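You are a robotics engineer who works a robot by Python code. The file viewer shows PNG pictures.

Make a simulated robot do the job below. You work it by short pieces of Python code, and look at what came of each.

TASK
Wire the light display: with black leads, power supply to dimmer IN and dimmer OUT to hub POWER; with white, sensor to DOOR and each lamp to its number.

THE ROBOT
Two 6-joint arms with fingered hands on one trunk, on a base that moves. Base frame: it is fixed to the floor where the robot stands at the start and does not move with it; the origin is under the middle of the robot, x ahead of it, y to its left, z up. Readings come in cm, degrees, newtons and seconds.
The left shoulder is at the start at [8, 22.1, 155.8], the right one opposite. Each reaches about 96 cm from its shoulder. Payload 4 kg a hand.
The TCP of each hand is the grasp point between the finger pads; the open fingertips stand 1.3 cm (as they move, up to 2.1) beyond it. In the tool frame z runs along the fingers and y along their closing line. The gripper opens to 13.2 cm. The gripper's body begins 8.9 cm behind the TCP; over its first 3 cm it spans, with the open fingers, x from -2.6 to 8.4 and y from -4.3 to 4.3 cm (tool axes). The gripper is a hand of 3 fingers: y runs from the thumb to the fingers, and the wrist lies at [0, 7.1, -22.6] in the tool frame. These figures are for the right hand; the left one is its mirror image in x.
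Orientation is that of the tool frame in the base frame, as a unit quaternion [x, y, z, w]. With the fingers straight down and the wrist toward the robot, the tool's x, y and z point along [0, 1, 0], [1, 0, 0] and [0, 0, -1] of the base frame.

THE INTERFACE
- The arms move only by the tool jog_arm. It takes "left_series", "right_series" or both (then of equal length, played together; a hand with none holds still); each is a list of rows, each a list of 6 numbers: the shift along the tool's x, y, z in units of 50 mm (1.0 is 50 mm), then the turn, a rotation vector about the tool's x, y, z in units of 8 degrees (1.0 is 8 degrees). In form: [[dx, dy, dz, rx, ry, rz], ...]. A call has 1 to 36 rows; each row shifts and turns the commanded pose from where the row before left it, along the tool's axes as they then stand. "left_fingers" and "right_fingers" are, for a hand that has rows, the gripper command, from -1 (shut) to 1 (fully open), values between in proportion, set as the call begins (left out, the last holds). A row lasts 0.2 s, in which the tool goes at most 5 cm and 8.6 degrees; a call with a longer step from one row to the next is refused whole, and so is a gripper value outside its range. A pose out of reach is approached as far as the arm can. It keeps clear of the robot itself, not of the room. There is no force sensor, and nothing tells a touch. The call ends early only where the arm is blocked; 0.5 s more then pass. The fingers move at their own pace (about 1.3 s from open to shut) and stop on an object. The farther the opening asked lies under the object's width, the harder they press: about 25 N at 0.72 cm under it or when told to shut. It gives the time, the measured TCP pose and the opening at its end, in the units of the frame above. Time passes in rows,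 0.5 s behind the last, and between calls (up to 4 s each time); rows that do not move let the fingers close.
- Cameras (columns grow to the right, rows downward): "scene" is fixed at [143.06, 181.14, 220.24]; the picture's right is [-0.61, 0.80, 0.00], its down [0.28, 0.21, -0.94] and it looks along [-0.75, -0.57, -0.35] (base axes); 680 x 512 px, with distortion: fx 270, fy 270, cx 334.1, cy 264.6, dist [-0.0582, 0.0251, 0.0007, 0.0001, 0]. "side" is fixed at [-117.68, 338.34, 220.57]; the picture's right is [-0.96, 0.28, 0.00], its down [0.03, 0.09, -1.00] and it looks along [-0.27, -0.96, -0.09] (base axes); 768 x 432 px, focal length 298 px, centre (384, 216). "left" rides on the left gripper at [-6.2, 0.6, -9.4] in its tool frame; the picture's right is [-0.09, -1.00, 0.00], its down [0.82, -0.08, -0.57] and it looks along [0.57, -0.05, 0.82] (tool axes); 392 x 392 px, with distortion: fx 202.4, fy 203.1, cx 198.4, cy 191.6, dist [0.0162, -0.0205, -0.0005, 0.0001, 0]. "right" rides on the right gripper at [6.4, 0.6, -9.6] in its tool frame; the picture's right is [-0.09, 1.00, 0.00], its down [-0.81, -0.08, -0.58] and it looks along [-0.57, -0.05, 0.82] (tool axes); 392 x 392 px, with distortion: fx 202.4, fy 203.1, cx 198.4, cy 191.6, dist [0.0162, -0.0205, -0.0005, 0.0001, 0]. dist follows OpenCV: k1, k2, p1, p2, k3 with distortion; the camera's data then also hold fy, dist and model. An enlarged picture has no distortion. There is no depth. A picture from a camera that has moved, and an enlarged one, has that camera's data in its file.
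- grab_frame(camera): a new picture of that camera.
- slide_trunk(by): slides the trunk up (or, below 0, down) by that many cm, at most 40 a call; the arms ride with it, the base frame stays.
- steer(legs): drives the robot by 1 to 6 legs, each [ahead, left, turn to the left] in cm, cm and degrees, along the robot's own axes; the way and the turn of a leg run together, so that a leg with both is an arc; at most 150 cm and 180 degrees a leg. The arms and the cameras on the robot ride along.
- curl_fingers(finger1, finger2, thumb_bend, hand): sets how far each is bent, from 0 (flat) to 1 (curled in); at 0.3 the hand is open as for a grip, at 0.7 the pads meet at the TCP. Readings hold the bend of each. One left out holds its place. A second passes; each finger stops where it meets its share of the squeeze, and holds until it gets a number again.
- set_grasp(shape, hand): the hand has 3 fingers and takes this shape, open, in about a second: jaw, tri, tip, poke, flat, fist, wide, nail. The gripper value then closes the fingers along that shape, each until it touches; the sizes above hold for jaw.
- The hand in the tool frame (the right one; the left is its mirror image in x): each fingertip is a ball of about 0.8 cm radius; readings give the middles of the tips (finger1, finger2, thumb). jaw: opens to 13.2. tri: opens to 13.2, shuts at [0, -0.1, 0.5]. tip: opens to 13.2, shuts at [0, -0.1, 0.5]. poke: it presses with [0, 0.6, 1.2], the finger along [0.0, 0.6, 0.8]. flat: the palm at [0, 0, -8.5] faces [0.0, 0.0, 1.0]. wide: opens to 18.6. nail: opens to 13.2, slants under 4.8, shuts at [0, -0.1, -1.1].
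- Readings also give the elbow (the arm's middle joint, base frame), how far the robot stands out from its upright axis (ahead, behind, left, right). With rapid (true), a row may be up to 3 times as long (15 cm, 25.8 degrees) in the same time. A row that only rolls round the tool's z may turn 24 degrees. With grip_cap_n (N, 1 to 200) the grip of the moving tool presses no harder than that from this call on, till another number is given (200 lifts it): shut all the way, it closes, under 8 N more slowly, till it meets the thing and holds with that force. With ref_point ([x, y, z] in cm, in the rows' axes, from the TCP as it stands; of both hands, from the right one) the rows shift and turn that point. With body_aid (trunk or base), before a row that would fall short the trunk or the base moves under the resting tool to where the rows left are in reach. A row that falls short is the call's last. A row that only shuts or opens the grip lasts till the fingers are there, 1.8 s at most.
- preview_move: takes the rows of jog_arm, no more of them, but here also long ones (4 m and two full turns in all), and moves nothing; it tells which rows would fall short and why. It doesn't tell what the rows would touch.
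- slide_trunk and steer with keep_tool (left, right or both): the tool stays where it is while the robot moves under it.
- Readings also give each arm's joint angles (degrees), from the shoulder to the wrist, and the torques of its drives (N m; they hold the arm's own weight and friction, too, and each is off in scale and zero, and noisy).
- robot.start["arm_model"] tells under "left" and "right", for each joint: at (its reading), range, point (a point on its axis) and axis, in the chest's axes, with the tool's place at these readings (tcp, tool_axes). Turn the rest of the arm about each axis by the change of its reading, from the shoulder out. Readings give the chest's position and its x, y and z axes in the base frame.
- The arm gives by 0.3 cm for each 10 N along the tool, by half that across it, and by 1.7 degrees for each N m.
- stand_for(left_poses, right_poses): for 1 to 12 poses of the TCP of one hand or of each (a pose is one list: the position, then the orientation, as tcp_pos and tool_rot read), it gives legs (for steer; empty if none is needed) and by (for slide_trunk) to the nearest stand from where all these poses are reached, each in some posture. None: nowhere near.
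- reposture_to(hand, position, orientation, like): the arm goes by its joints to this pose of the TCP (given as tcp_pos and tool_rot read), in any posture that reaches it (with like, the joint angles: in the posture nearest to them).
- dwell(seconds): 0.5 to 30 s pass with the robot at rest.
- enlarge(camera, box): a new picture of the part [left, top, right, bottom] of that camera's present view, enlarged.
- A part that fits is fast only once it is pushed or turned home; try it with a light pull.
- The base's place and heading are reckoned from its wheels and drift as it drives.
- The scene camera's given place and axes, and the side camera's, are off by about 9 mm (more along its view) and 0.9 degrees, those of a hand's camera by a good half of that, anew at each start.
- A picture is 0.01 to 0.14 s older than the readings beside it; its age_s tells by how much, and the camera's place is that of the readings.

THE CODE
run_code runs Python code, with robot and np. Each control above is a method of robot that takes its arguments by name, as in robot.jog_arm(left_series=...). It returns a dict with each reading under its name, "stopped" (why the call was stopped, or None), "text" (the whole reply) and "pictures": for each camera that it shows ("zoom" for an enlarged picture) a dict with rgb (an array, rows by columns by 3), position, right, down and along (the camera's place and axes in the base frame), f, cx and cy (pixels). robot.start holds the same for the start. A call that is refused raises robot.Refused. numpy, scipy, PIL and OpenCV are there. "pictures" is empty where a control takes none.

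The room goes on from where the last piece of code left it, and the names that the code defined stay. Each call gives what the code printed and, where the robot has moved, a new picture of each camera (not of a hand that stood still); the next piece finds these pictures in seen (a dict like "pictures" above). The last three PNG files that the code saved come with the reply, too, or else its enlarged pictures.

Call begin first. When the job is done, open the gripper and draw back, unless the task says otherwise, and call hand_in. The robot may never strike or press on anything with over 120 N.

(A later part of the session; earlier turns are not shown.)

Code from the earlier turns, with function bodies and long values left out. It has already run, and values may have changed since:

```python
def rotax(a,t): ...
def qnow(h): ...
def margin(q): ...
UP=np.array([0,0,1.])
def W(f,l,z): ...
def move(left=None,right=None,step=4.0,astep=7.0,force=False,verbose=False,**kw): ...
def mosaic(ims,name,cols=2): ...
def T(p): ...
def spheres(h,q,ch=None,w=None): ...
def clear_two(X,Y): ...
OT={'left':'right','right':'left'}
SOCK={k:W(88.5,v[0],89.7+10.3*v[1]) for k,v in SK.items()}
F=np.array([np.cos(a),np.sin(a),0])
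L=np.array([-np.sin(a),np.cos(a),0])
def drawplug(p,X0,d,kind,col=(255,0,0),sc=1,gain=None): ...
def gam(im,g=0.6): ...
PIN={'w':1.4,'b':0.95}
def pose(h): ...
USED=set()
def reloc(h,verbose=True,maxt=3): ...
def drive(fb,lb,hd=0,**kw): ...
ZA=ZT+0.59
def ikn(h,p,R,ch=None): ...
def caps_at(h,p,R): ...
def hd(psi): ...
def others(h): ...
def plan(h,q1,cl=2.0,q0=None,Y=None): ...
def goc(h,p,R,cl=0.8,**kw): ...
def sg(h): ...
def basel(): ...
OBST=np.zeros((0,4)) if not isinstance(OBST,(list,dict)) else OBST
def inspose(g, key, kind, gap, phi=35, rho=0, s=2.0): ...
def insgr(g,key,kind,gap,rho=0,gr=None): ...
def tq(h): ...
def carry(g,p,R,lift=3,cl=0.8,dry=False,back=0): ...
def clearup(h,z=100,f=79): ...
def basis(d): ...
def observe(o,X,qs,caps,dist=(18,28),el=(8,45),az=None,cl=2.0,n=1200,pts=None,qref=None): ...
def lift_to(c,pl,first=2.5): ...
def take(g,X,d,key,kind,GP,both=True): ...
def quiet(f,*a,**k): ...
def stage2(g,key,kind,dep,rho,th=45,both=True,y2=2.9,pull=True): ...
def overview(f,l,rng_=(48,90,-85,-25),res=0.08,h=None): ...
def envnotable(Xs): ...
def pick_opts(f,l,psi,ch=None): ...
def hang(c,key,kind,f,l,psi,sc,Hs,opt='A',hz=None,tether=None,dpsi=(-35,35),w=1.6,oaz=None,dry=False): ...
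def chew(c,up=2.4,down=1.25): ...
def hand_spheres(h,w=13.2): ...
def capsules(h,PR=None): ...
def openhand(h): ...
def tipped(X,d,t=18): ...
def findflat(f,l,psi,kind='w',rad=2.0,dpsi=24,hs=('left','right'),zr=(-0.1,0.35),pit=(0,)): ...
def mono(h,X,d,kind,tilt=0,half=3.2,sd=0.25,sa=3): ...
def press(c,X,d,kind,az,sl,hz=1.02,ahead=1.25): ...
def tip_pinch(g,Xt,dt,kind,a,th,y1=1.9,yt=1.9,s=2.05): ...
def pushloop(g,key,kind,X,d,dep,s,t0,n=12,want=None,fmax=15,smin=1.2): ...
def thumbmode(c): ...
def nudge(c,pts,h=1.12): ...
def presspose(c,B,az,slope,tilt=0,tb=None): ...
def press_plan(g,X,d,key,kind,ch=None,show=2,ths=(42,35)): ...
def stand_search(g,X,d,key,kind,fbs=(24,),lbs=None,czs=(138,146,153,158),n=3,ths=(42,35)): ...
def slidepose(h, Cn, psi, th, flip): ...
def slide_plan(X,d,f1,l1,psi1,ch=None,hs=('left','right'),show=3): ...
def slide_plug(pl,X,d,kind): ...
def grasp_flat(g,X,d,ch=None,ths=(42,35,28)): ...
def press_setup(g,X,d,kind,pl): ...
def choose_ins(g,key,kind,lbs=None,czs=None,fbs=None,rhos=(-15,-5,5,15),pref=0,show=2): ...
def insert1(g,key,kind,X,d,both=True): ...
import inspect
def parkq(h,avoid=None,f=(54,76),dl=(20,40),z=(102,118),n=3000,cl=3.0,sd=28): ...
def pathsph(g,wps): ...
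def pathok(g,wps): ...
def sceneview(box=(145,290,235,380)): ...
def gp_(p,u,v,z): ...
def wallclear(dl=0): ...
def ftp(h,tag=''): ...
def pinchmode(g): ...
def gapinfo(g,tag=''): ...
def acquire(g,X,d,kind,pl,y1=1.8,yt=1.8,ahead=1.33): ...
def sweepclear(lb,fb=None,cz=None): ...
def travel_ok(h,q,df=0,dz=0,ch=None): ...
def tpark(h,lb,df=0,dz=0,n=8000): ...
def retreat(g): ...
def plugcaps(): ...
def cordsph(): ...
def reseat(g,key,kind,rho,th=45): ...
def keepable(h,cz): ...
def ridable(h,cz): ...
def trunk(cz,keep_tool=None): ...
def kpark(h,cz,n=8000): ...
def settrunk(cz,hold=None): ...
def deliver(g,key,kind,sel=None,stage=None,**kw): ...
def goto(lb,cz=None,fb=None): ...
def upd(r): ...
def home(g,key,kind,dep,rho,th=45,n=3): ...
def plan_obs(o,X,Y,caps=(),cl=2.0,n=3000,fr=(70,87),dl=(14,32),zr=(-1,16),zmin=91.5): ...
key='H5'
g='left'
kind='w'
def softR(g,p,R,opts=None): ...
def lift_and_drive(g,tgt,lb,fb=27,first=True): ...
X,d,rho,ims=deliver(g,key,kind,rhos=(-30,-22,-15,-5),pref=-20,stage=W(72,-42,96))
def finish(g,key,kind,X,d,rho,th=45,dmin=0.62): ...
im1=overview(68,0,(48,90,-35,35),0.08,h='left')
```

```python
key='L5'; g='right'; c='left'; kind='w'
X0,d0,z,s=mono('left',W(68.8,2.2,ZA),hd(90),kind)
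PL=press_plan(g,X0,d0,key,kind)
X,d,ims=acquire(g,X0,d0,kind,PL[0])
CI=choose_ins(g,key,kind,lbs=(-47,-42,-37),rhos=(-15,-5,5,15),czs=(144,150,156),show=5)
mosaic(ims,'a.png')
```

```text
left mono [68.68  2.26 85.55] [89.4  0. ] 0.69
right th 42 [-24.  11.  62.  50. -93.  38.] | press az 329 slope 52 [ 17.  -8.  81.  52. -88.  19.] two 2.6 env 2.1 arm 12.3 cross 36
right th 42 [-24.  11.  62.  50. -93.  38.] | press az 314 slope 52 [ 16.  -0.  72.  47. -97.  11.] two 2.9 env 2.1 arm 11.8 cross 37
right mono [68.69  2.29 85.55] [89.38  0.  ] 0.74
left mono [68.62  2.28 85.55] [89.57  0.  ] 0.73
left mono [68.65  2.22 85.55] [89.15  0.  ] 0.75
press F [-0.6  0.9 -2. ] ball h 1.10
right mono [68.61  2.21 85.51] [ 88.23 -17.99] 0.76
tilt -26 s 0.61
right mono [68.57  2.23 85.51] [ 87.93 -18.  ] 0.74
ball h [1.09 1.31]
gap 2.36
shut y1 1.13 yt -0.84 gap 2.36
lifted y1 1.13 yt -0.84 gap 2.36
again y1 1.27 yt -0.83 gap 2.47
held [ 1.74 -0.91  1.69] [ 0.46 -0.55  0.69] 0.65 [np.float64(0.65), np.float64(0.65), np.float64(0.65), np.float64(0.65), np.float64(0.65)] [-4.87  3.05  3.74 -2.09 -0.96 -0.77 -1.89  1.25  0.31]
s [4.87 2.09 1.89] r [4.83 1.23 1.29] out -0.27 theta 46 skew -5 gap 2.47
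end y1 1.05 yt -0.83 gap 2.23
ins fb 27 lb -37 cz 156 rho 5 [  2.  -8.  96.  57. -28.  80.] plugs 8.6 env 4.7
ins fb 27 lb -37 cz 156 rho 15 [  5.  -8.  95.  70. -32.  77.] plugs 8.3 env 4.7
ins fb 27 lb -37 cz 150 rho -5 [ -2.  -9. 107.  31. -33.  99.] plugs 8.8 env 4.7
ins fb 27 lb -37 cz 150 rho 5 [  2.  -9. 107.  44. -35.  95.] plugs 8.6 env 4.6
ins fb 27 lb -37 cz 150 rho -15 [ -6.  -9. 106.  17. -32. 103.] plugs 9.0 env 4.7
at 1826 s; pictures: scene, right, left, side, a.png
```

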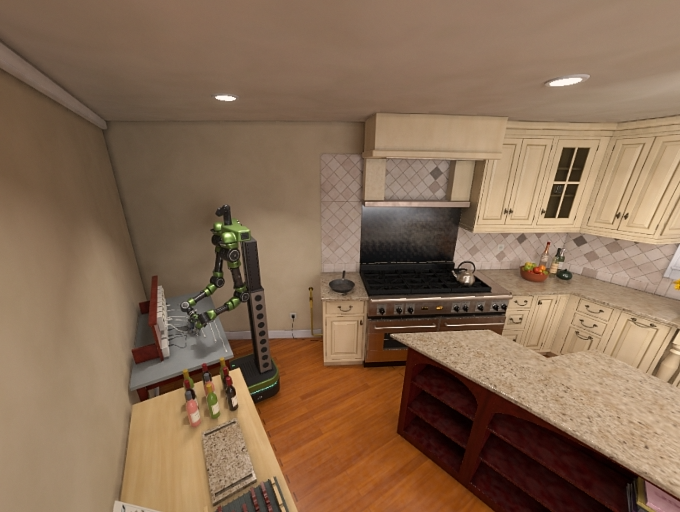

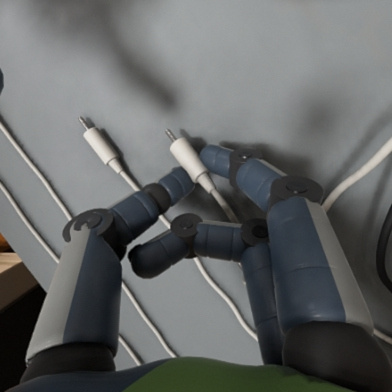

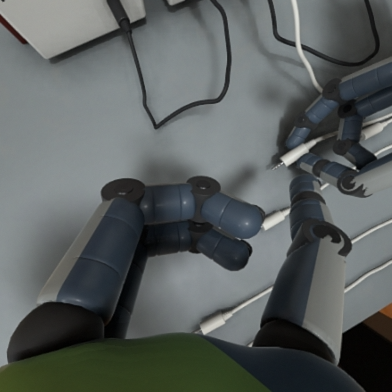

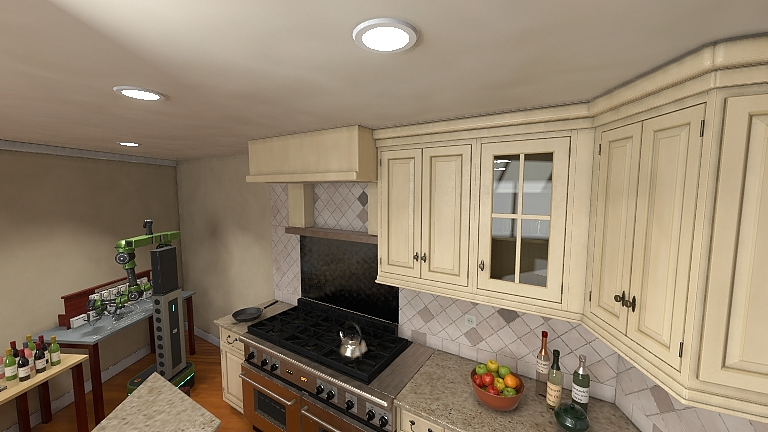

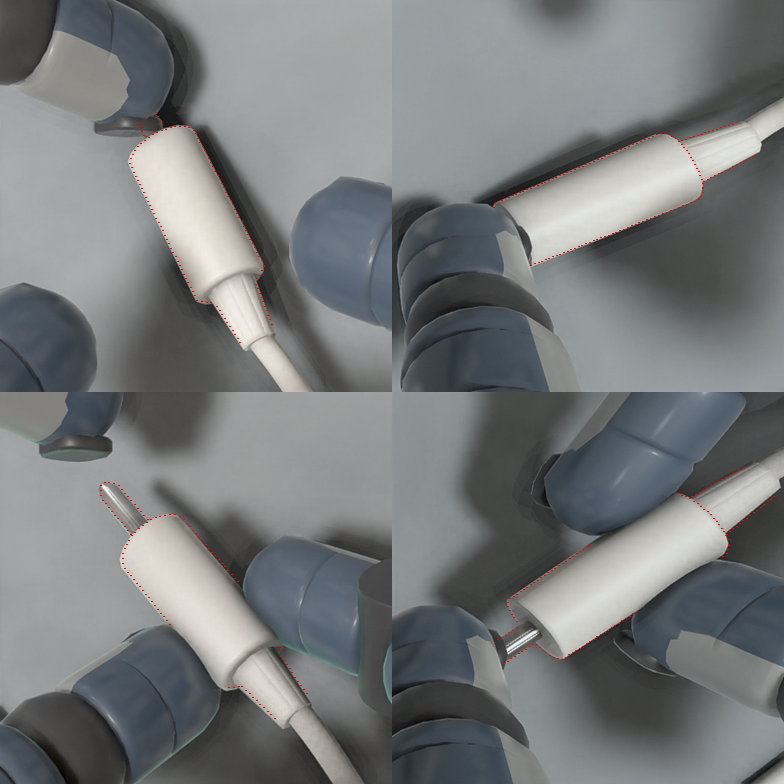

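```python
def high_carry(g,key,kind,tgt,lb,fb=27,away=2.5,pit=25,yaw=35):
    c=OT[g]; clearup(c,104,71); openhand(c); P,R=pose(g); p1=P+3*UP-away*F; p2=P+8*UP-away*F
    wps=[(p1,softR(g,p1,R)),(p2,softR(g,p2,R))]
    if pathok(g,wps)<1: parkq(c,np.vstack(pathsph(g,wps)),f=(56,74),dl=(14,34),z=(104,120),n=8000)
    move(**{g:wps},step=1.5,astep=5)
    _,Ri=insgr(g,key,kind,0,0); ok=False
    for pit,yaw in ((pit,yaw),(25,50),(35,35),(15,35),(35,60)):
        Rm=rotax(UP,np.radians(-sg(g)*yaw))@rotax(L,np.radians(pit))@Ri; q=ikn(g,tgt,Rm)
        if q is None or margin(q)<5 or q[4]>-18: continue
        try: carry(g,tgt,Rm,lift=1.5,dry=True)
        except RuntimeError as e:
            try: parkq(c,spheres(g,q),f=(56,74),dl=(14,34),z=(104,120),n=8000); carry(g,tgt,Rm,lift=1.5,dry=True)
            except RuntimeError as e: print(e); continue
        carry(g,tgt,Rm,lift=1.5); ok=True; break
    if not ok: raise RuntimeError('no carry pose')
    gapinfo(g)
    if abs(lb-basel())>1:
        if not travel_ok(c,qnow(c)) or sweepclear(lb,fb)[c]<2.5: tpark(c,lb)
        sw=sweepclear(lb,fb); print(sw,travel_ok(g,qnow(g)))
        if min(sw.values())<2: raise RuntimeError('sweep')
        drive(fb,lb,0); gapinfo(g); print(reloc(g,verbose=False) or reloc(c,verbose=False))
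high_carry(g,key,kind,W(69,-10,106),-44)
mosaic([sceneview()],'a.png')
```

```text
y1 1.05 yt -0.83 gap 2.23
{'left': 2.9, 'right': 6.2} True
stand (array([ 26.92, -44.37, 155.74]), np.float64(-1.4127569312412722))
 y1 1.05 yt -0.83 gap 2.23
True
at 1836 s; pictures: scene, right, left, side, a.png
```

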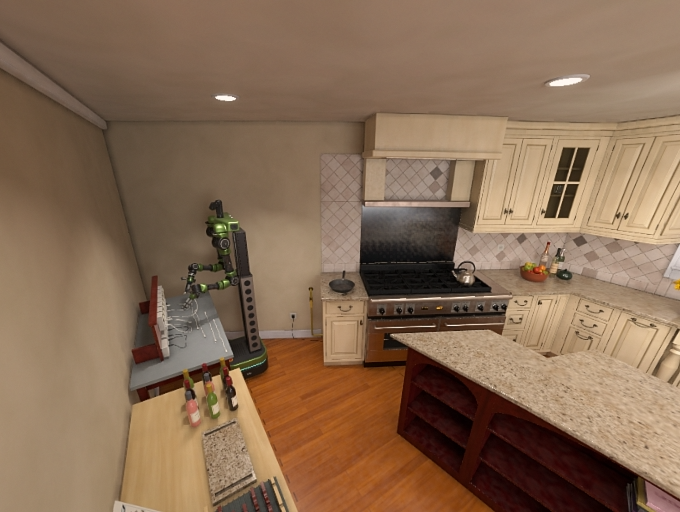

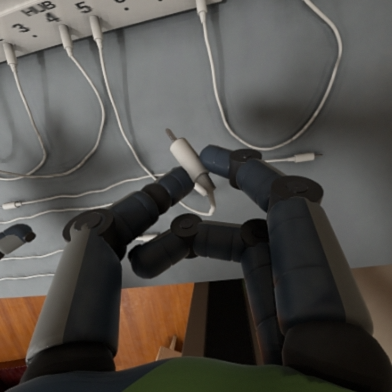

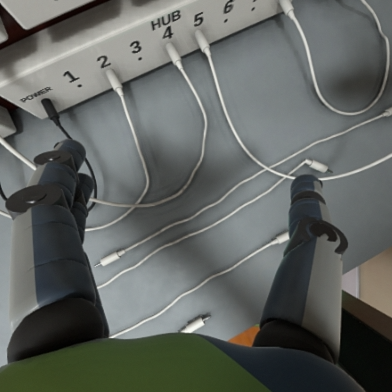

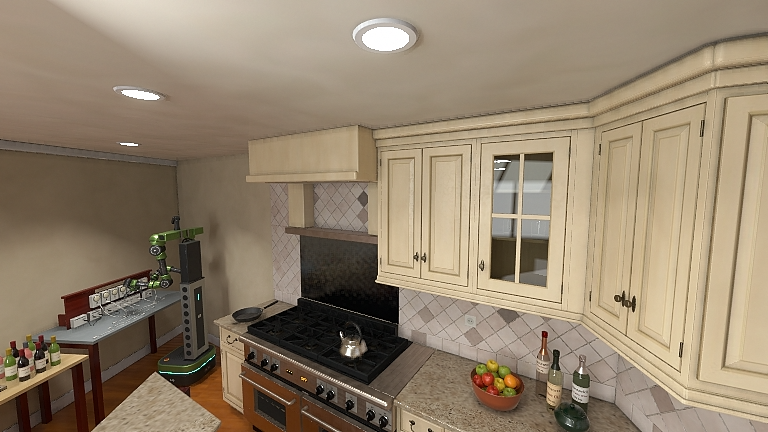

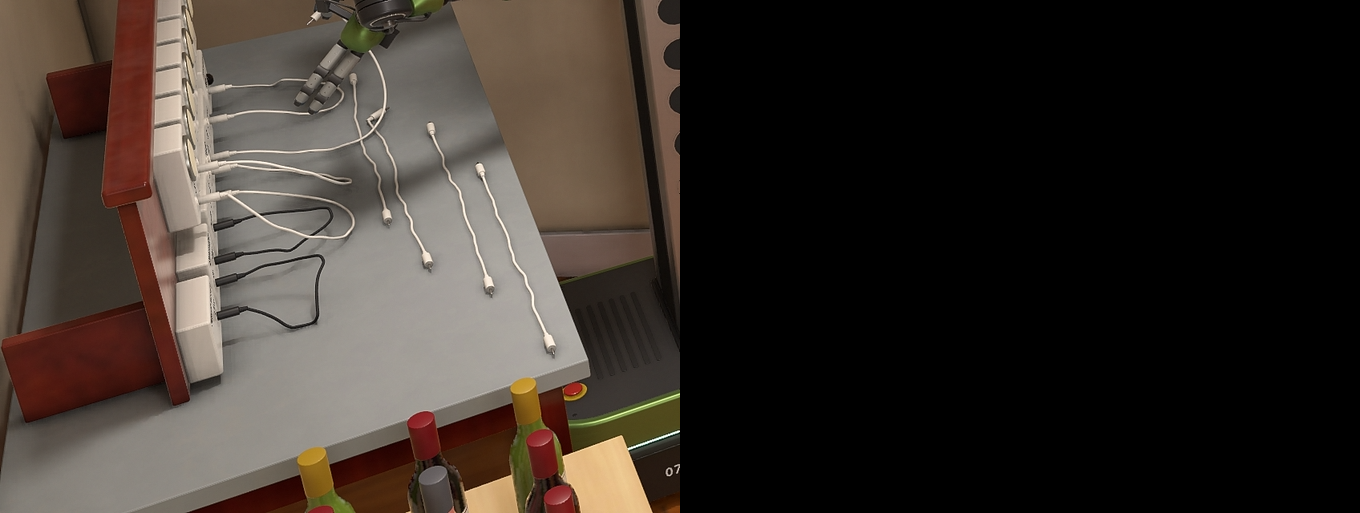

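```python
X,d,rho,ims=deliver(g,key,kind,rhos=(-15,-5,5),czs=(148,152,156),pref=-5,stage=W(73,-54,105)); gapinfo(g)
mosaic(ims,'a.png')
```

```text
ins fb 27 lb -44 cz 148 rho -5 [-15.  -7. 108.   9. -32. 122.] plugs 8.8 env 4.8
ins fb 27 lb -44 cz 152 rho -15 [-18.  -6. 100.  -4. -27. 126.] plugs 9.0 env 4.7
obs 408 [array([ 81., -34., 103.]), array([ 79., -34.,  99.])]
held [ 1.84 -0.95  1.64] [ 0.52 -0.51  0.68] 0.59 [np.float64(0.59), np.float64(0.59), np.float64(0.59)] [-5.07  2.98  3.5  -2.05 -0.93 -0.61 -2.01  1.17  0.15]
s [5.07 2.05 2.01] r [4.6  1.11 1.18] out -0.26 theta 45 skew -1 gap 2.23
tip [-2.58 -0.02 0.03] ang [-3.7 2.6] s 0.58 lm [4, 6] slip [-0.02 0.01 -0.01] t 1847.2 tip [-0.97 -0.06 -0.14] ang [-0.4 0.2] s 0.61 lm [3, 5] slip [ 0.02 -0. 0.01] t 1848.2 tip [-0.4 0.02 0.06] ang [0.3 0.2] s 0.62 lm [3, 6] slip [-0.01 -0. -0.01] t 1848.8 tip [-0.31 -0.03 -0.02] ang [0.2 0.1] s 0.61 lm [2, 6] slip [ 0.02 -0. -0.03] t 1849.5
 y1 1.05 yt -0.83 gap 2.23
at 1849 s; pictures: scene, right, left, side, a.png
```

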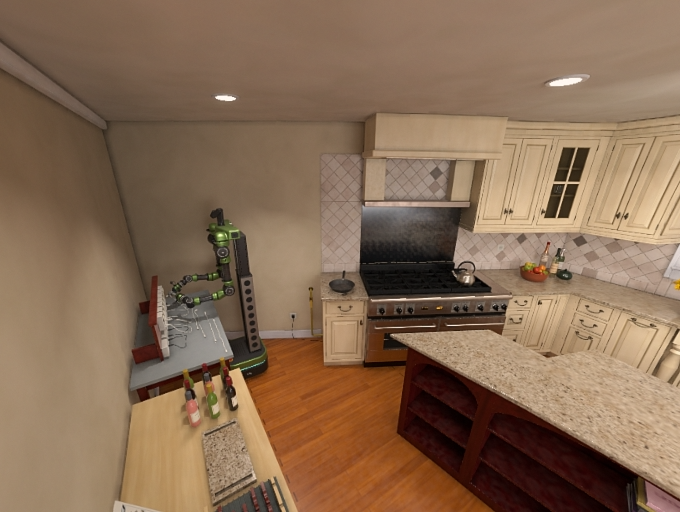

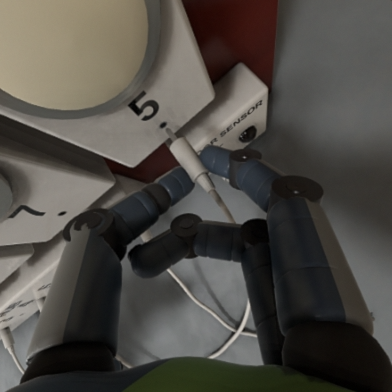

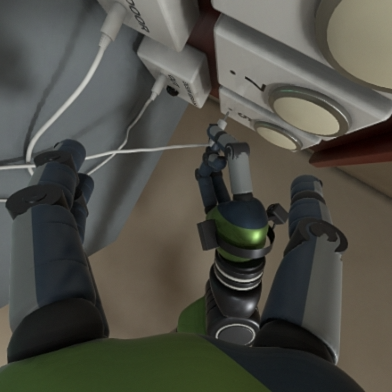

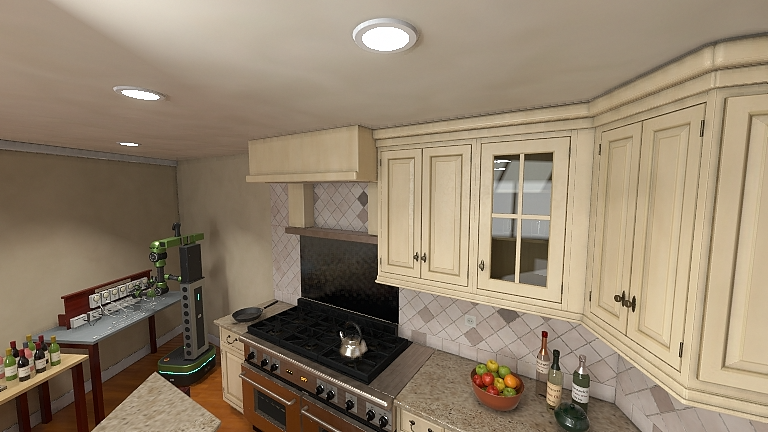

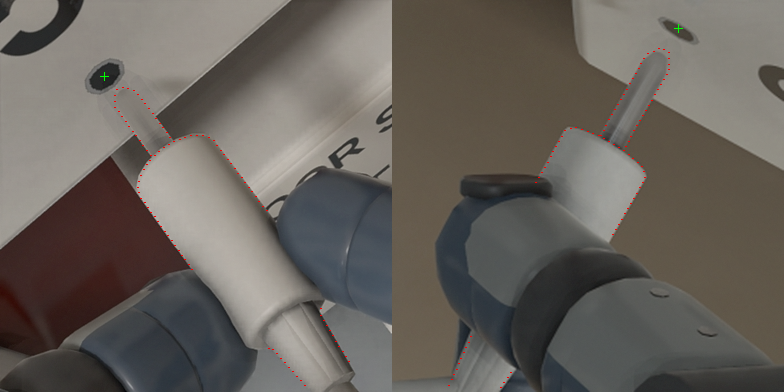

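```python
mosaic([gam(i,0.8) for i in quiet(finish,g,key,kind,X,d,rho)],'a.png')
```

```text
0.14(1.2,0.3) F 1 s 2.01 0.43(-3.3,0.4) F 0 s 1.86 0.69(-2.1,-0.7) F 3 s 1.78 0.74(-0.5,0.4) F 6 s 1.81 0.88(1.6,0.2) F 8 s 1.81 0.89(0.4,-0.7) 0.91(0.8,-0.6) 0.90(0.9,-0.1) F [ 3.7 0.8 -1.9] 0.92(0.9,1.4) F [ 9.4 0.1 -0.6] 1.23(0.9,0.5) F [11.5 1. -2.3] 1.38(-1.1,0.5) F [15.4 1.5 -1.6] pull 1.41(-1.7,-0.1) F [-3.6 1.9 -0.4] 1.41(-1.3,0.1) F [ 6.6 1.3 -1.9] 1.44(0.3,1.3) F [ 8.7 -1.1 -2.8] 1.41(0.1,1.5) F [14.9 0.4 -2.9] 1.42(-1.3,-0.5) F [4.6 2.6 0.4] 1.41(-0.9,-0.0) 1.46(-1.5,-0.2) DONE ['H2', 'H4', 'H5', 'HD', 'HP', 'IN', 'L2', 'L4', 'L5', 'OUT', 'PS', 'SE']
at 1869 s; pictures: scene, right, side, a.png
```

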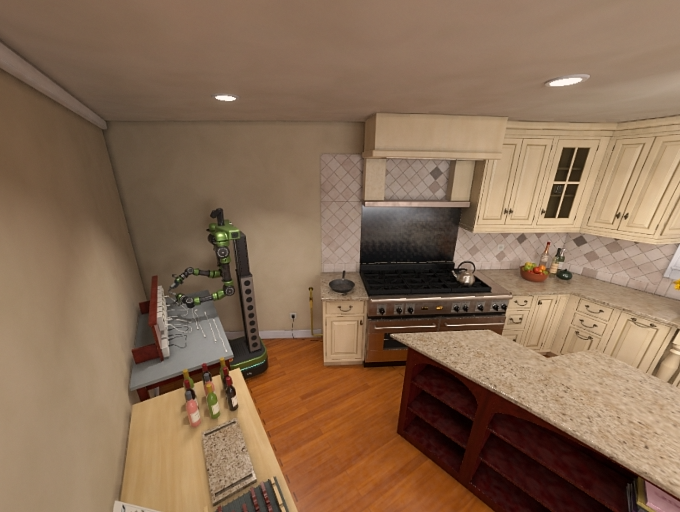

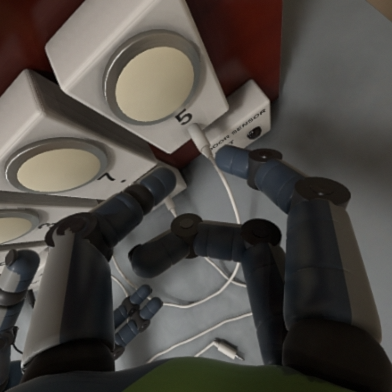

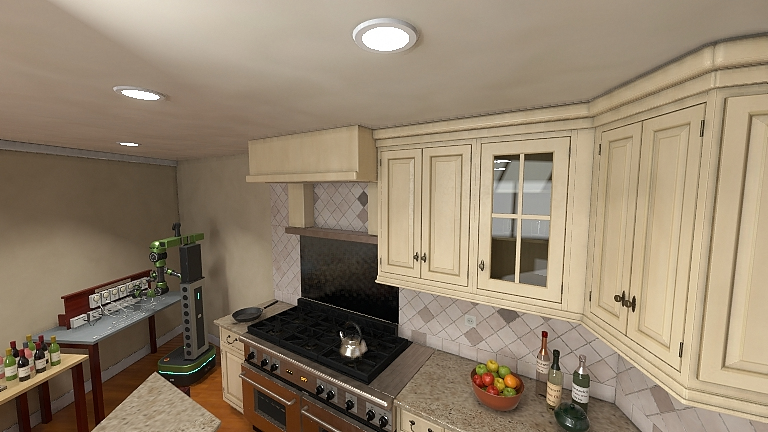

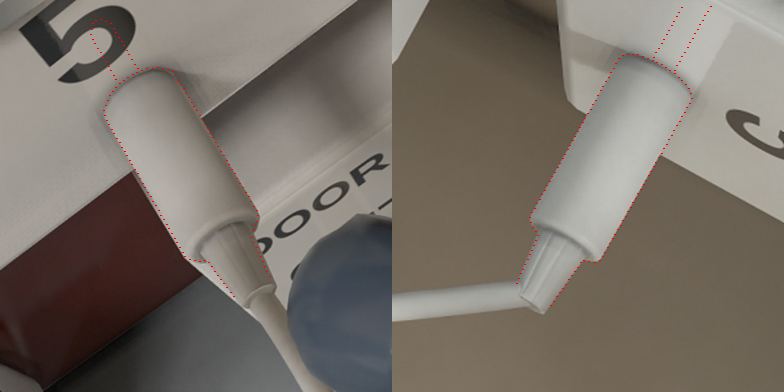

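```python
def retreat(g):
    P,R=pose(g); t=T(P); clearup(g,max(103,t[2]+6),73); openhand(g); o=OT[g]; P,R=pose(o)
    for dp in (-3*R[:,2]+4*UP-2*F,4*UP-3*F,-3*R[:,2]+2*UP):
        q=ikn(o,P+dp,R)
        if q is not None and margin(q)>2 and pathok(o,[(P+dp,R)])>1: move(**{o:[(P+dp,R)]},step=2); break
    clearup(o,105,73)
retreat(g); goto(-47,156,27)
im2=overview(66,-52,(48,90,-85,-15),0.08,h='right')
mosaic([im2],'a.png'); mosaic([sceneview()],'b.png')
```

```text
stand (array([ 27.  , -47.03, 155.79]), np.float64(-1.2695653254215045))
at 1879 s; pictures: scene, right, left, side, a.png, b.png
```

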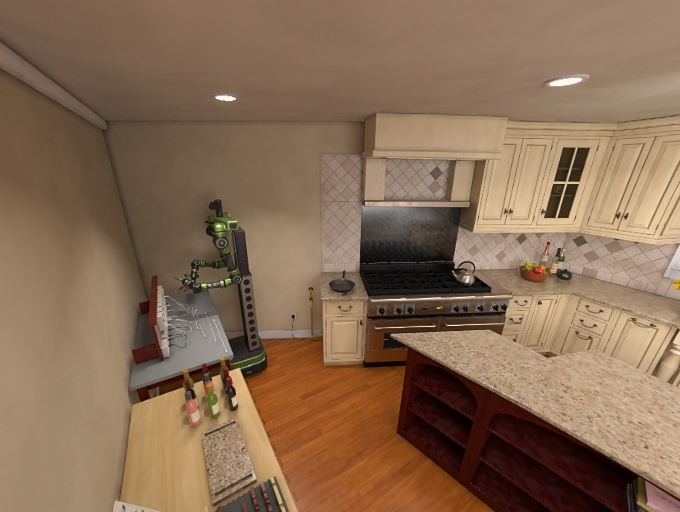

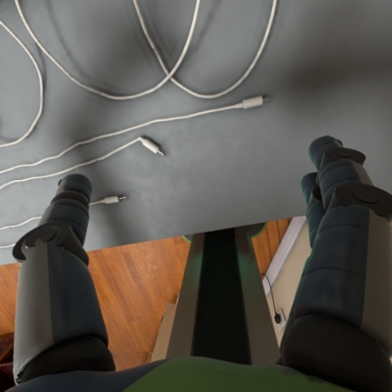

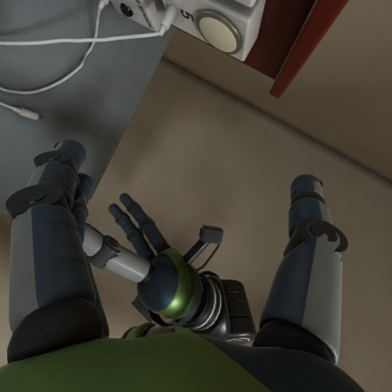

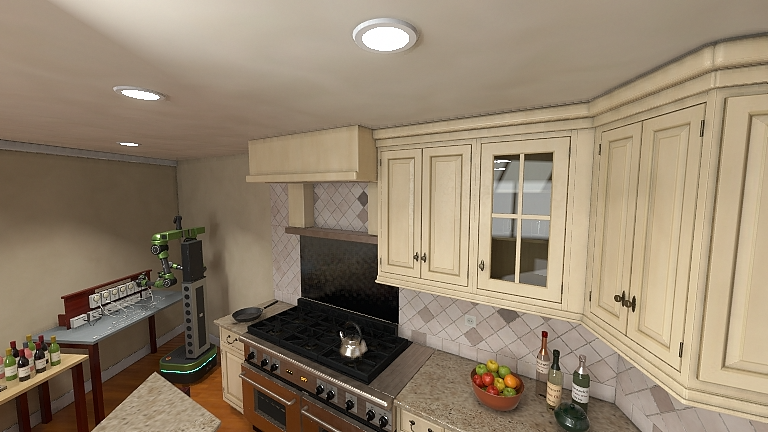

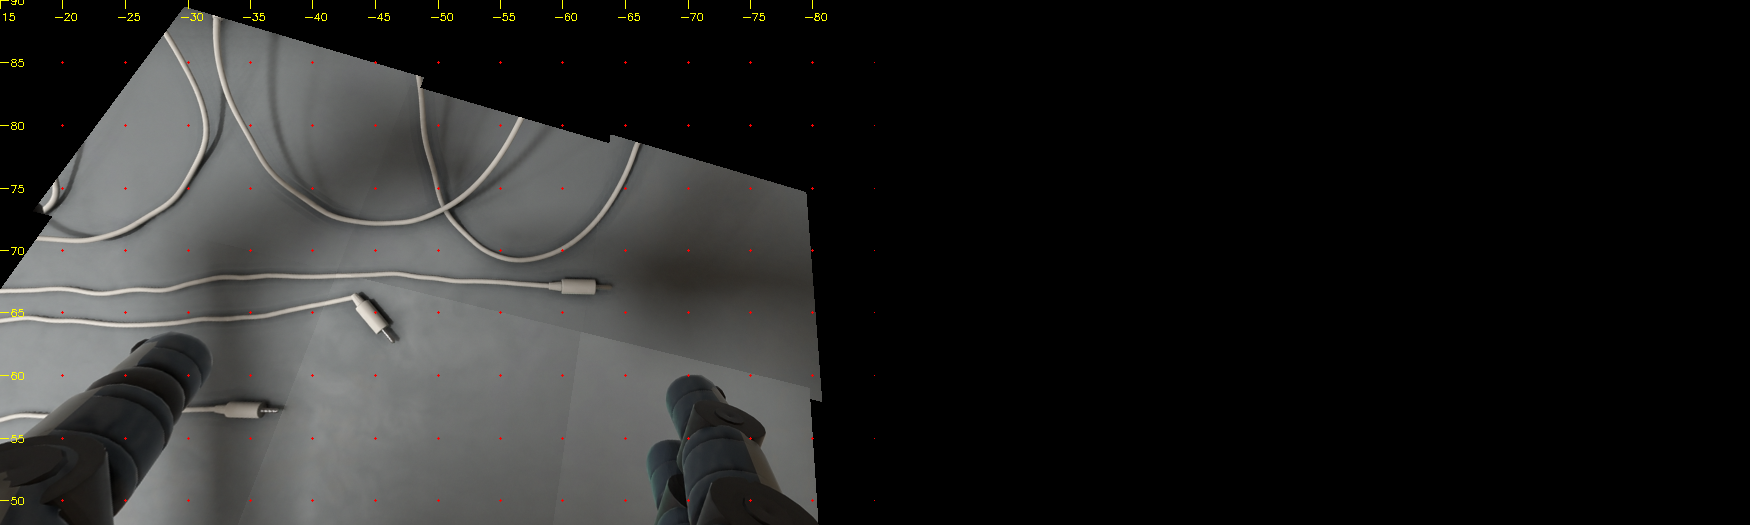

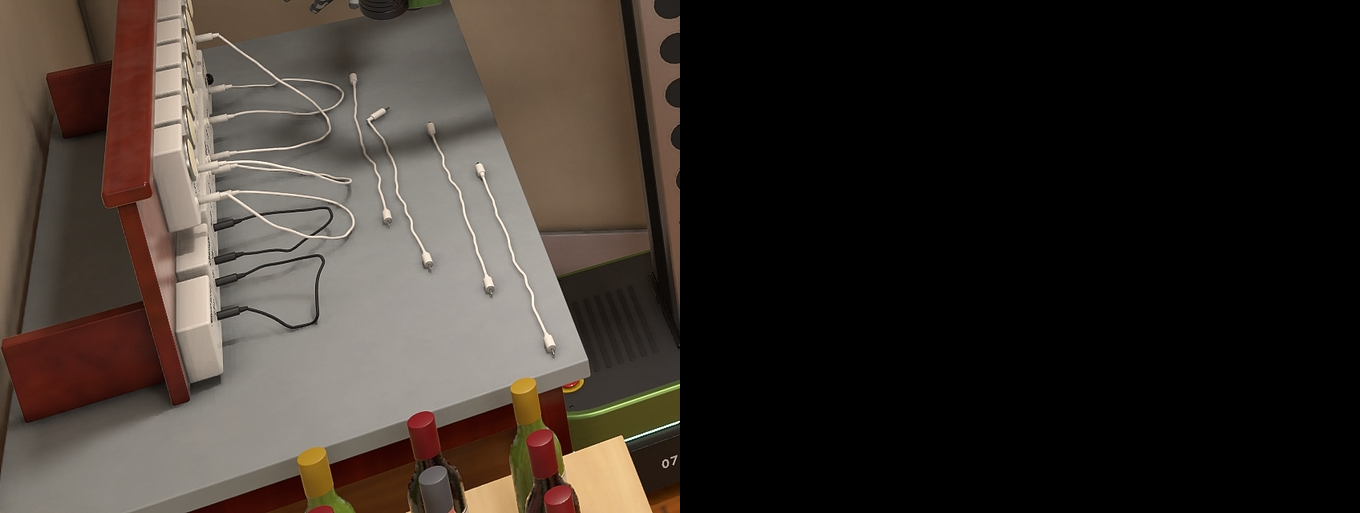

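```python
key='H6'; g='left'; c='right'; kind='w'
X0,d0,z,s=mono('right',W(67.05,-62.7,ZA),hd(-90),kind)
PL=press_plan(g,X0,d0,key,kind)
if PL:
    X,d,ims=acquire(g,X0,d0,kind,PL[0],y1=1.7,yt=1.8)
    mosaic(ims,'a.png')
```

```text
right mono [ 67.06 -62.48  85.55] [-91.22   0.  ] 0.79
left th 42 [-30.  13.  59.  52. -87.  41.] | press az 29 slope 52 [ 26.  -6.  79.  49. -94.  14.] two 2.6 env 2.1 arm 12.3 cross 36
left th 42 [-30.  13.  59.  52. -87.  41.] | press az 14 slope 52 [ 27. -14.  86.  53. -83.  21.] two 2.2 env 2.1 arm 12.7 cross 34
left mono [ 67.15 -62.53  85.55] [-91.29   0.  ] 0.81
right mono [ 67.07 -62.47  85.55] [-91.43   0.  ] 0.72
right mono [ 67.06 -62.48  85.55] [-91.05   0.  ] 0.7
press F [-0.   0.1 -1.5] ball h 1.05
left mono [ 67.19 -62.62  85.51] [-91.83 -18.  ] 0.75
tilt -18 s 0.70
left mono [ 67.19 -62.65  85.51] [-91.73 -18.  ] 0.79
ball h [0.98 1.18]
gap 2.59
shut y1 1.08 yt -1.24 gap 2.59
lifted y1 0.96 yt -1.17 gap 2.41
again y1 1.12 yt -1.06 gap 2.46
held [-1.91 -0.79  1.64] [-0.59 -0.45  0.67] 0.67 [np.float64(0.67), np.float64(0.67), np.float64(0.67), np.float64(0.67), np.float64(0.67)] [-5.29 -3.04  3.29 -1.97  1.07 -0.43 -1.83 -1.34  0.05]
s [5.29 1.97 1.83] r [4.48 1.16 1.34] out -0.22 theta 43 skew -3 gap 2.46
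end y1 1.25 yt -1.06 gap 2.59
at 1908 s; pictures: scene, right, left, side, a.png
```

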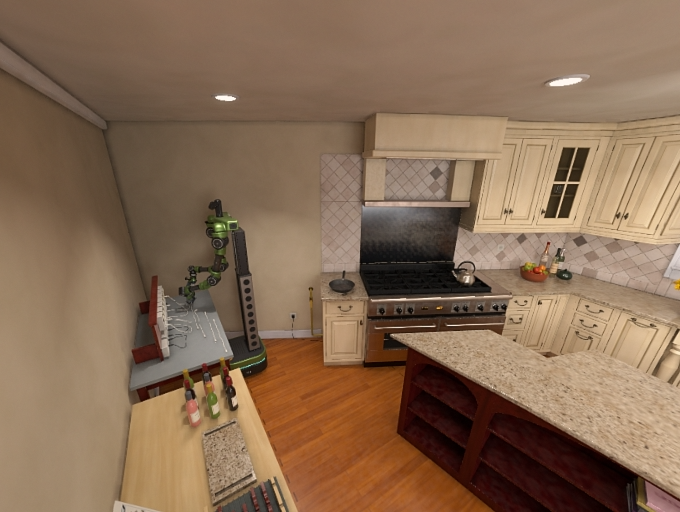

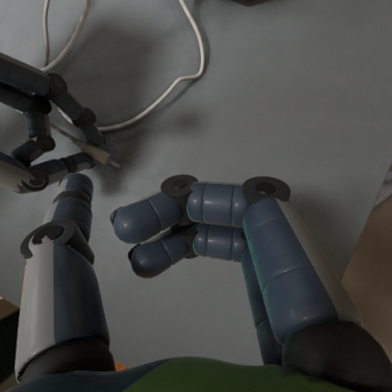

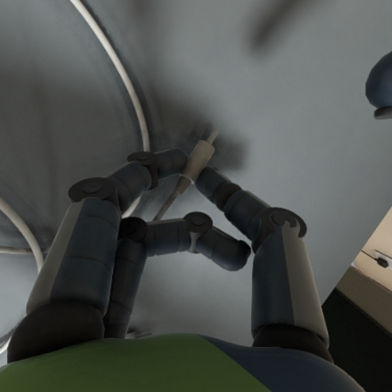

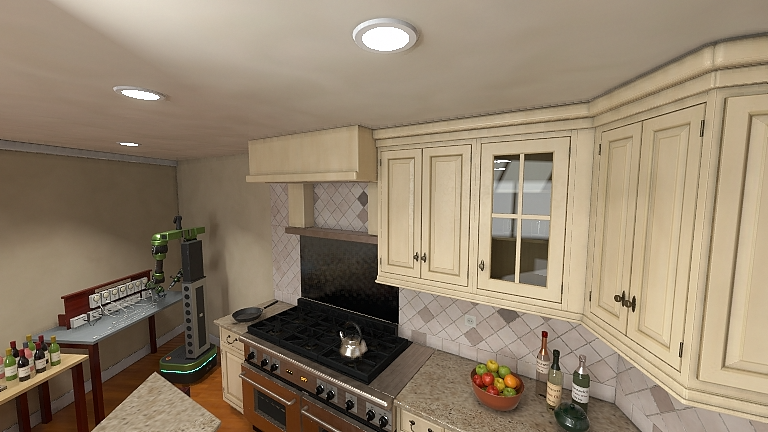

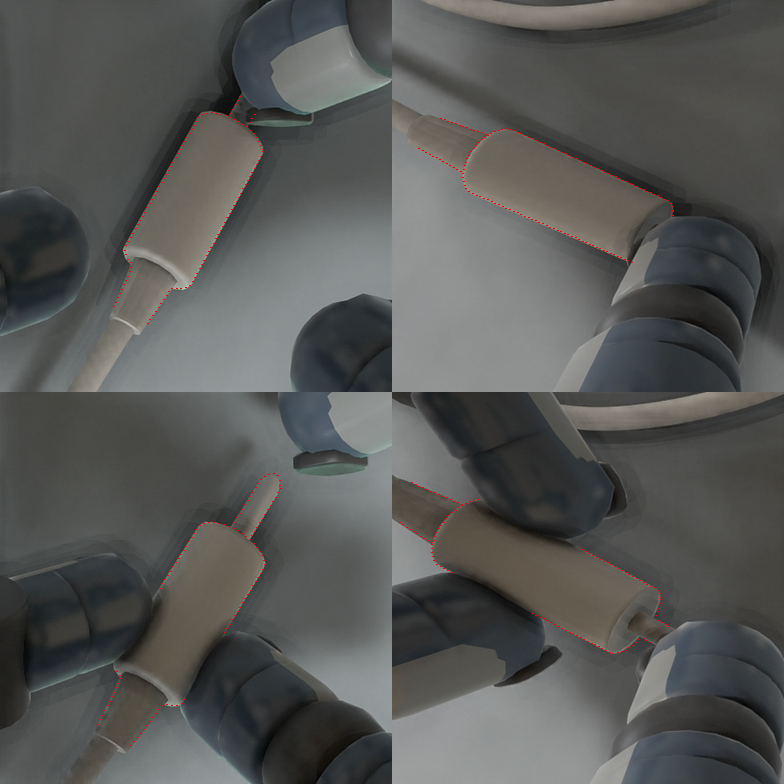

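```python
def lampcord(k):
    s=SOCK[k]; hk='H'+k[1]; dl=(T(SOCK[hk])[1]-T(s)[1]) if hk in USED else 0
    return s-4.0*F, W(78.5,T(s)[1]+0.12*dl,92.5), W(72.5,T(s)[1]+0.35*dl,86.8)
def plugcaps():
    out=[]
    for k in USED:
        s=SOCK[k]; out.append((s,s-4.2*F,1.15))
        if k[0]=='L': a,b,c_=lampcord(k); out+=[(a,b,1.1),(b,c_,1.1)]
        else: out.append((s-4.2*F,s-12*F-3.5*UP,0.8))
    return out
def cordsph():
    out=[]
    for k in USED:
        s=SOCK[k]
        if k[0]=='L':
            a,b,c_=lampcord(k); out+=[np.r_[a+(b-a)*t,0.8+0.7*t] for t in np.linspace(0,1,5)]+[np.r_[b+(c_-b)*t,1.5] for t in (0.33,0.66,1)]
        else: out+=[np.r_[s-f*F-z*UP,r] for f,z,r in ((5,0.4,0.8),(8,1.5,1.0))]
    return np.array(out)
if 'others0' not in globals(): others0=others
AVOID=set()
def others(h):
    Y=others0(h)
    if h in AVOID:
        E=np.vstack([np.array(OBST),cordsph()]); E=E.copy(); E[:,3]-=0.7; Xs=spheres(h,qnow(h))
        ok=np.array([clear_two(Xs,e[None])>1.5 for e in E]); Y=np.vstack([Y,E[ok]])
    return Y
def avoiding(h,fn,*a,**k):
    AVOID.add(h)
    try: return fn(*a,**k)
    finally: AVOID.discard(h)
def obs_ins(g,key,kind,phi,rho,s=2.0,**kw):
    o=OT[g]; ps=[inspose(g,key,kind,gp,ph,rho,s) for gp,ph in ((-PIN[kind],phi),(0,phi+12),(5,phi+12))]; qs=[ikn(g,*x) for x in ps]; qs=[q for q in qs if q is not None]
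    Y=np.vstack([spheres(g,q) for q in qs]+[others0(o)]); c=plan_obs(o,SOCK[key]-1.0*F,Y,caps_at(g,*inspose(g,key,kind,0.3,phi,rho,s)),**kw); print('obs',len(c),[x[4].round(0) for x in c[:2]])
    for x in c[:8]:
        try: return avoiding(o,goc,o,x[1],x[2],1.0)
        except RuntimeError as e: print(e)
    raise RuntimeError('no observer')
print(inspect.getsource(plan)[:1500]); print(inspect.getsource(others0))
high_carry(g,key,kind,W(69,-50,99),basel(),away=1.5)
mosaic([sceneview()],'a.png')
```

```text
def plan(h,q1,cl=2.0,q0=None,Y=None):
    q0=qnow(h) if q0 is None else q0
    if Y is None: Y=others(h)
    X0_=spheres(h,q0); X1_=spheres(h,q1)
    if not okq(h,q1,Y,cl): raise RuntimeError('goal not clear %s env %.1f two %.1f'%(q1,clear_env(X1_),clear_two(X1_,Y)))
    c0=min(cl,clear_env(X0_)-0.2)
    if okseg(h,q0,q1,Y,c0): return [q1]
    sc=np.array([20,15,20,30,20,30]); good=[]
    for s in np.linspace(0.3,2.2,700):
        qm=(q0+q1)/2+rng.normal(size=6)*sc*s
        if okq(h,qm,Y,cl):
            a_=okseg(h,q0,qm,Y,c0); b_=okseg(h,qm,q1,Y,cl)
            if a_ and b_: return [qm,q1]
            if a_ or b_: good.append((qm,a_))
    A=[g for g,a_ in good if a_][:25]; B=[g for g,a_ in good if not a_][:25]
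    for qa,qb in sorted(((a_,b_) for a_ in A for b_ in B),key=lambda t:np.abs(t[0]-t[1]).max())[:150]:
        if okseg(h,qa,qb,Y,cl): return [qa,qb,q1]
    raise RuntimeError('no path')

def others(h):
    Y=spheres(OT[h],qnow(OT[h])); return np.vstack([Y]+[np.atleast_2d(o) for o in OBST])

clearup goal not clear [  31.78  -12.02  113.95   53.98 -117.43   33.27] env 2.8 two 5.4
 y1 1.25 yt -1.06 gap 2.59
at 1917 s; pictures: scene, right, left, side, a.png
```

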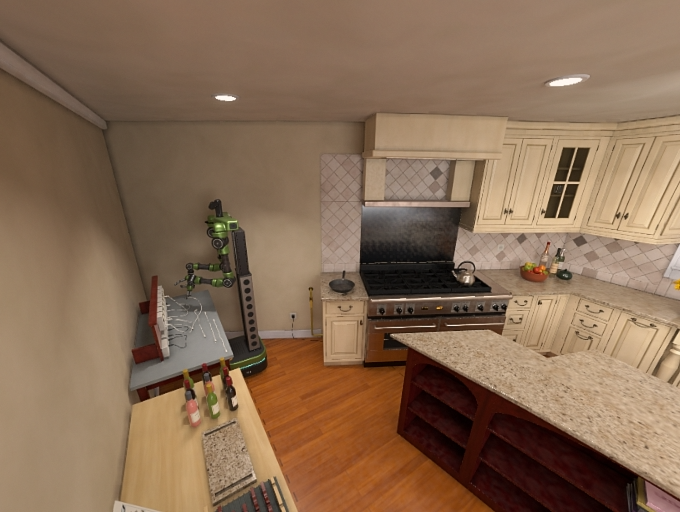

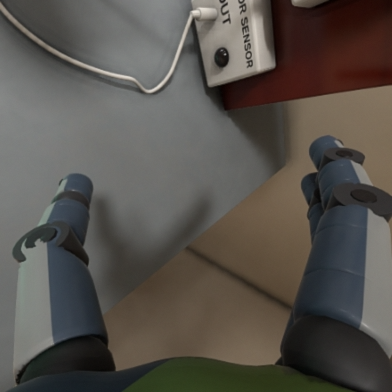

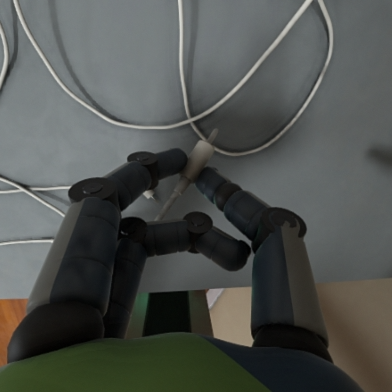

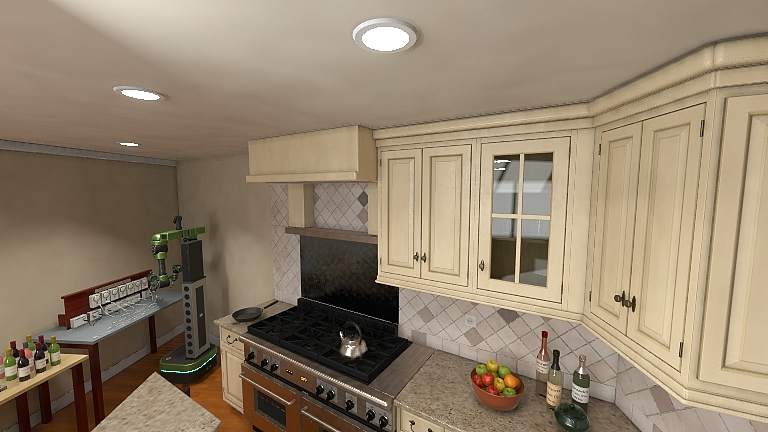

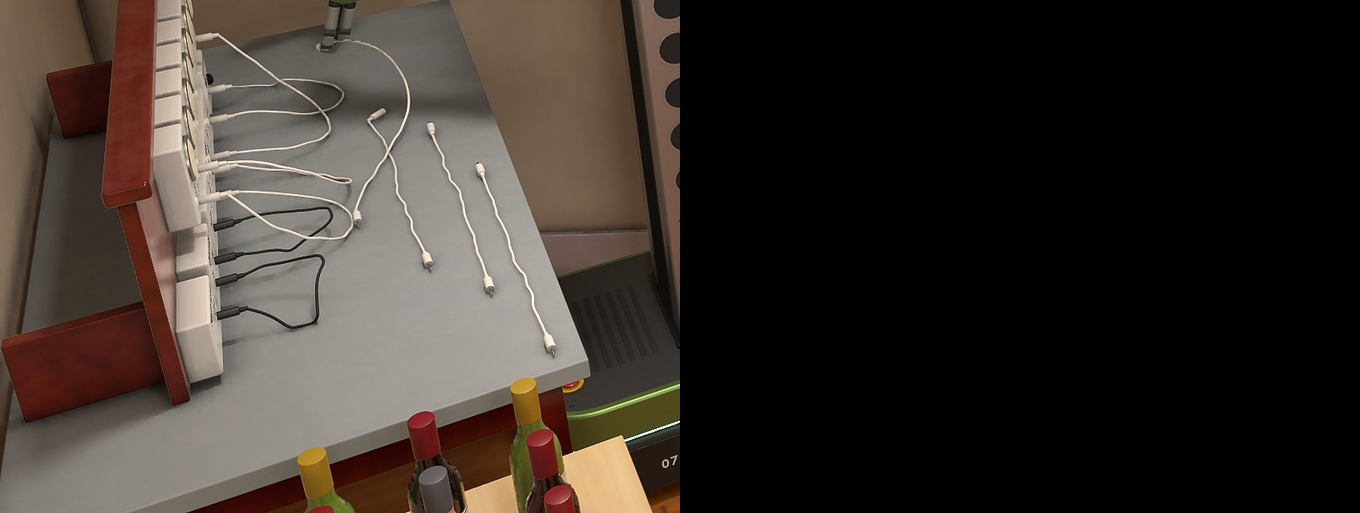

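```python
X,d,rho,ims=deliver(g,key,kind,rhos=(-30,-22,-15,-5),pref=-20,stage=W(73,-45,98)); gapinfo(g)
mosaic(ims,'a.png')
```

```text
ins fb 27 lb -47 cz 143 rho -22 [-26.  -2.  96. -11. -36. 130.] plugs 1.2 env 3.7
ins fb 27 lb -47 cz 138 rho -22 [-26.  -2. 104.  -9. -44. 127.] plugs 1.2 env 3.7
obs 24 [array([ 76., -71.,  94.]), array([ 76., -66., 100.])]
held [-1.92 -0.74  1.65] [-0.61 -0.44  0.66] 0.45 [np.float64(0.45), np.float64(0.42), np.float64(0.38)] [-5.28 -3.05  3.35 -1.98  1.19 -0.4  -1.84 -1.36  0.08]
s [5.28 1.98 1.84] r [4.53 1.25 1.36] out -0.17 theta 42 skew -3 gap 2.59
tip [-2.48 0.25 0.07] ang [0.7 1. ] s 0.43 lm [4, 10] slip [-0.01 -0.01 -0.02] t 1934.0 tip [-1.03 -0. -0.09] ang [ 0.3 -0. ] s 0.54 lm [4, 9] slip [0.01 0. 0.02] t 1934.9 tip [-0.43 -0.15 0.04] ang [-0.2 -0. ] s 0.49 lm [4, 9] slip [-0.01 -0. 0. ] t 1935.5 tip [-0.32 0.03 -0.06] ang [-0.2 -0. ] s 0.49 lm [4, 9] slip [-0. 0. -0.] t 1936.1 tip [-0.15 -0.04 0.07] ang [-0.6 0.3] s 0.51 lm [4, 8] slip [ 0.01 -0.01 0. ] t 1936.6 tip [-0.17 -0. 0.02] ang [-0.7 0.2] s 0.51 lm [4, 9] slip [-0.01 -0.01 0.01] t 1937.0
 y1 1.25 yt -1.06 gap 2.59
at 1937 s; pictures: scene, right, left, side, a.png
```

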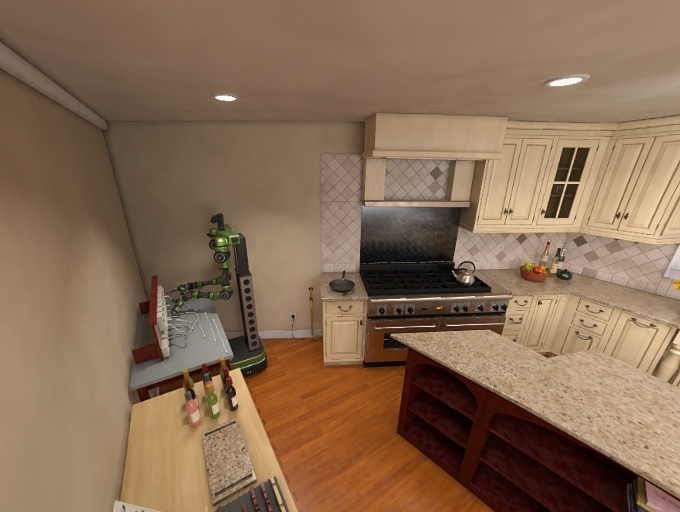

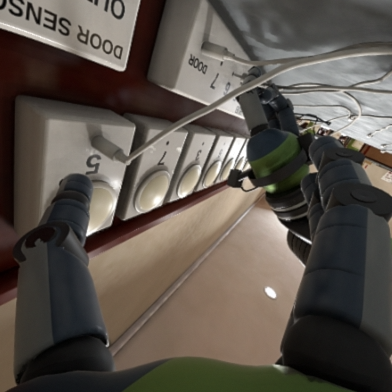

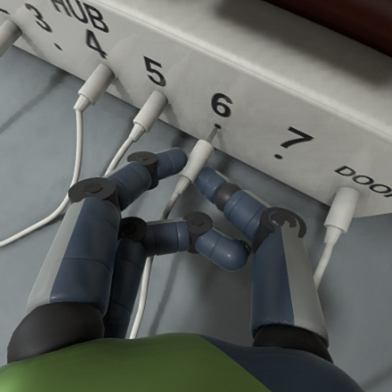

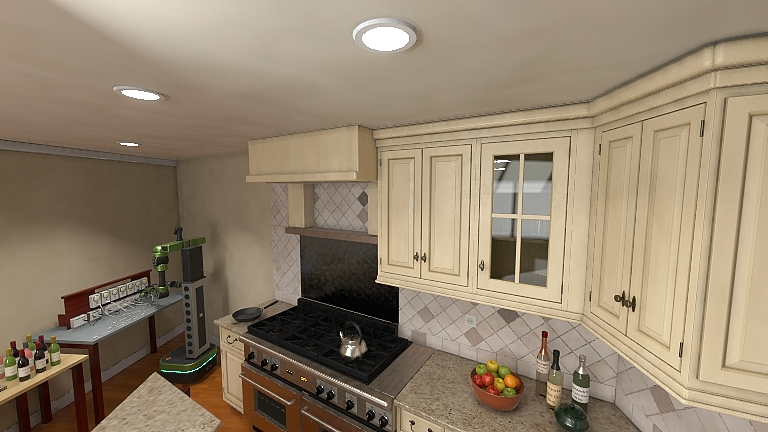

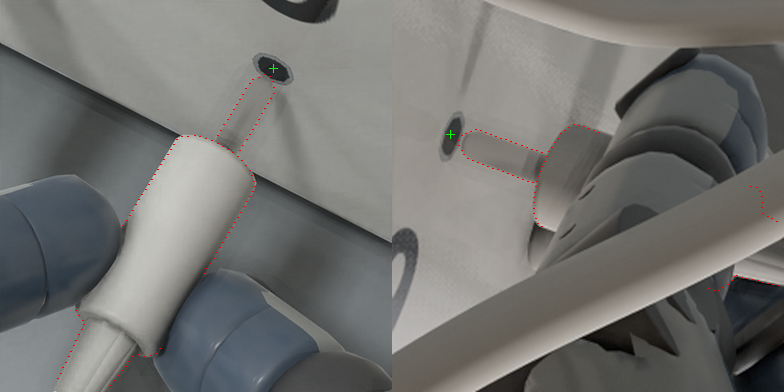

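```python
mosaic([gam(i,0.8) for i in quiet(finish,g,key,kind,X,d,rho)],'a.png')
```

```text
0.23(-1.5,1.3) F 3 s 1.92 0.37(-1.7,0.6) F 5 s 1.93 0.70(-1.3,-0.3) F 6 s 1.87 0.82(-0.4,0.4) F 9 s 1.87 0.86(-1.4,0.0) F 9 s 1.82 0.87(-0.4,-0.1) 0.87(-0.7,-0.8) 0.86(-1.7,0.1) F [-0.1 0.4 0.4] 0.87(-0.7,0.5) F [ 7.1 -0.2 -1. ] 1.02(-2.2,1.3) F [12.9 1. -1.2] 1.40(-0.3,1.4) F [14.4 -0.1 -2.1] pull 1.38(1.8,0.8) F [-2.6 -1. 1. ] 1.39(1.1,1.2) F [ 7.5 -0.5 -1.7] 1.39(0.7,1.9) F [ 6.7 -2.2 -3.3] 1.39(0.8,1.9) F [ 1.5 -1.5 -0.7] 1.40(0.5,1.8) 1.39(0.6,1.6) DONE ['H2', 'H4', 'H5', 'H6', 'HD', 'HP', 'IN', 'L2', 'L4', 'L5', 'OUT', 'PS', 'SE']
at 1956 s; pictures: scene, left, side, a.png
```

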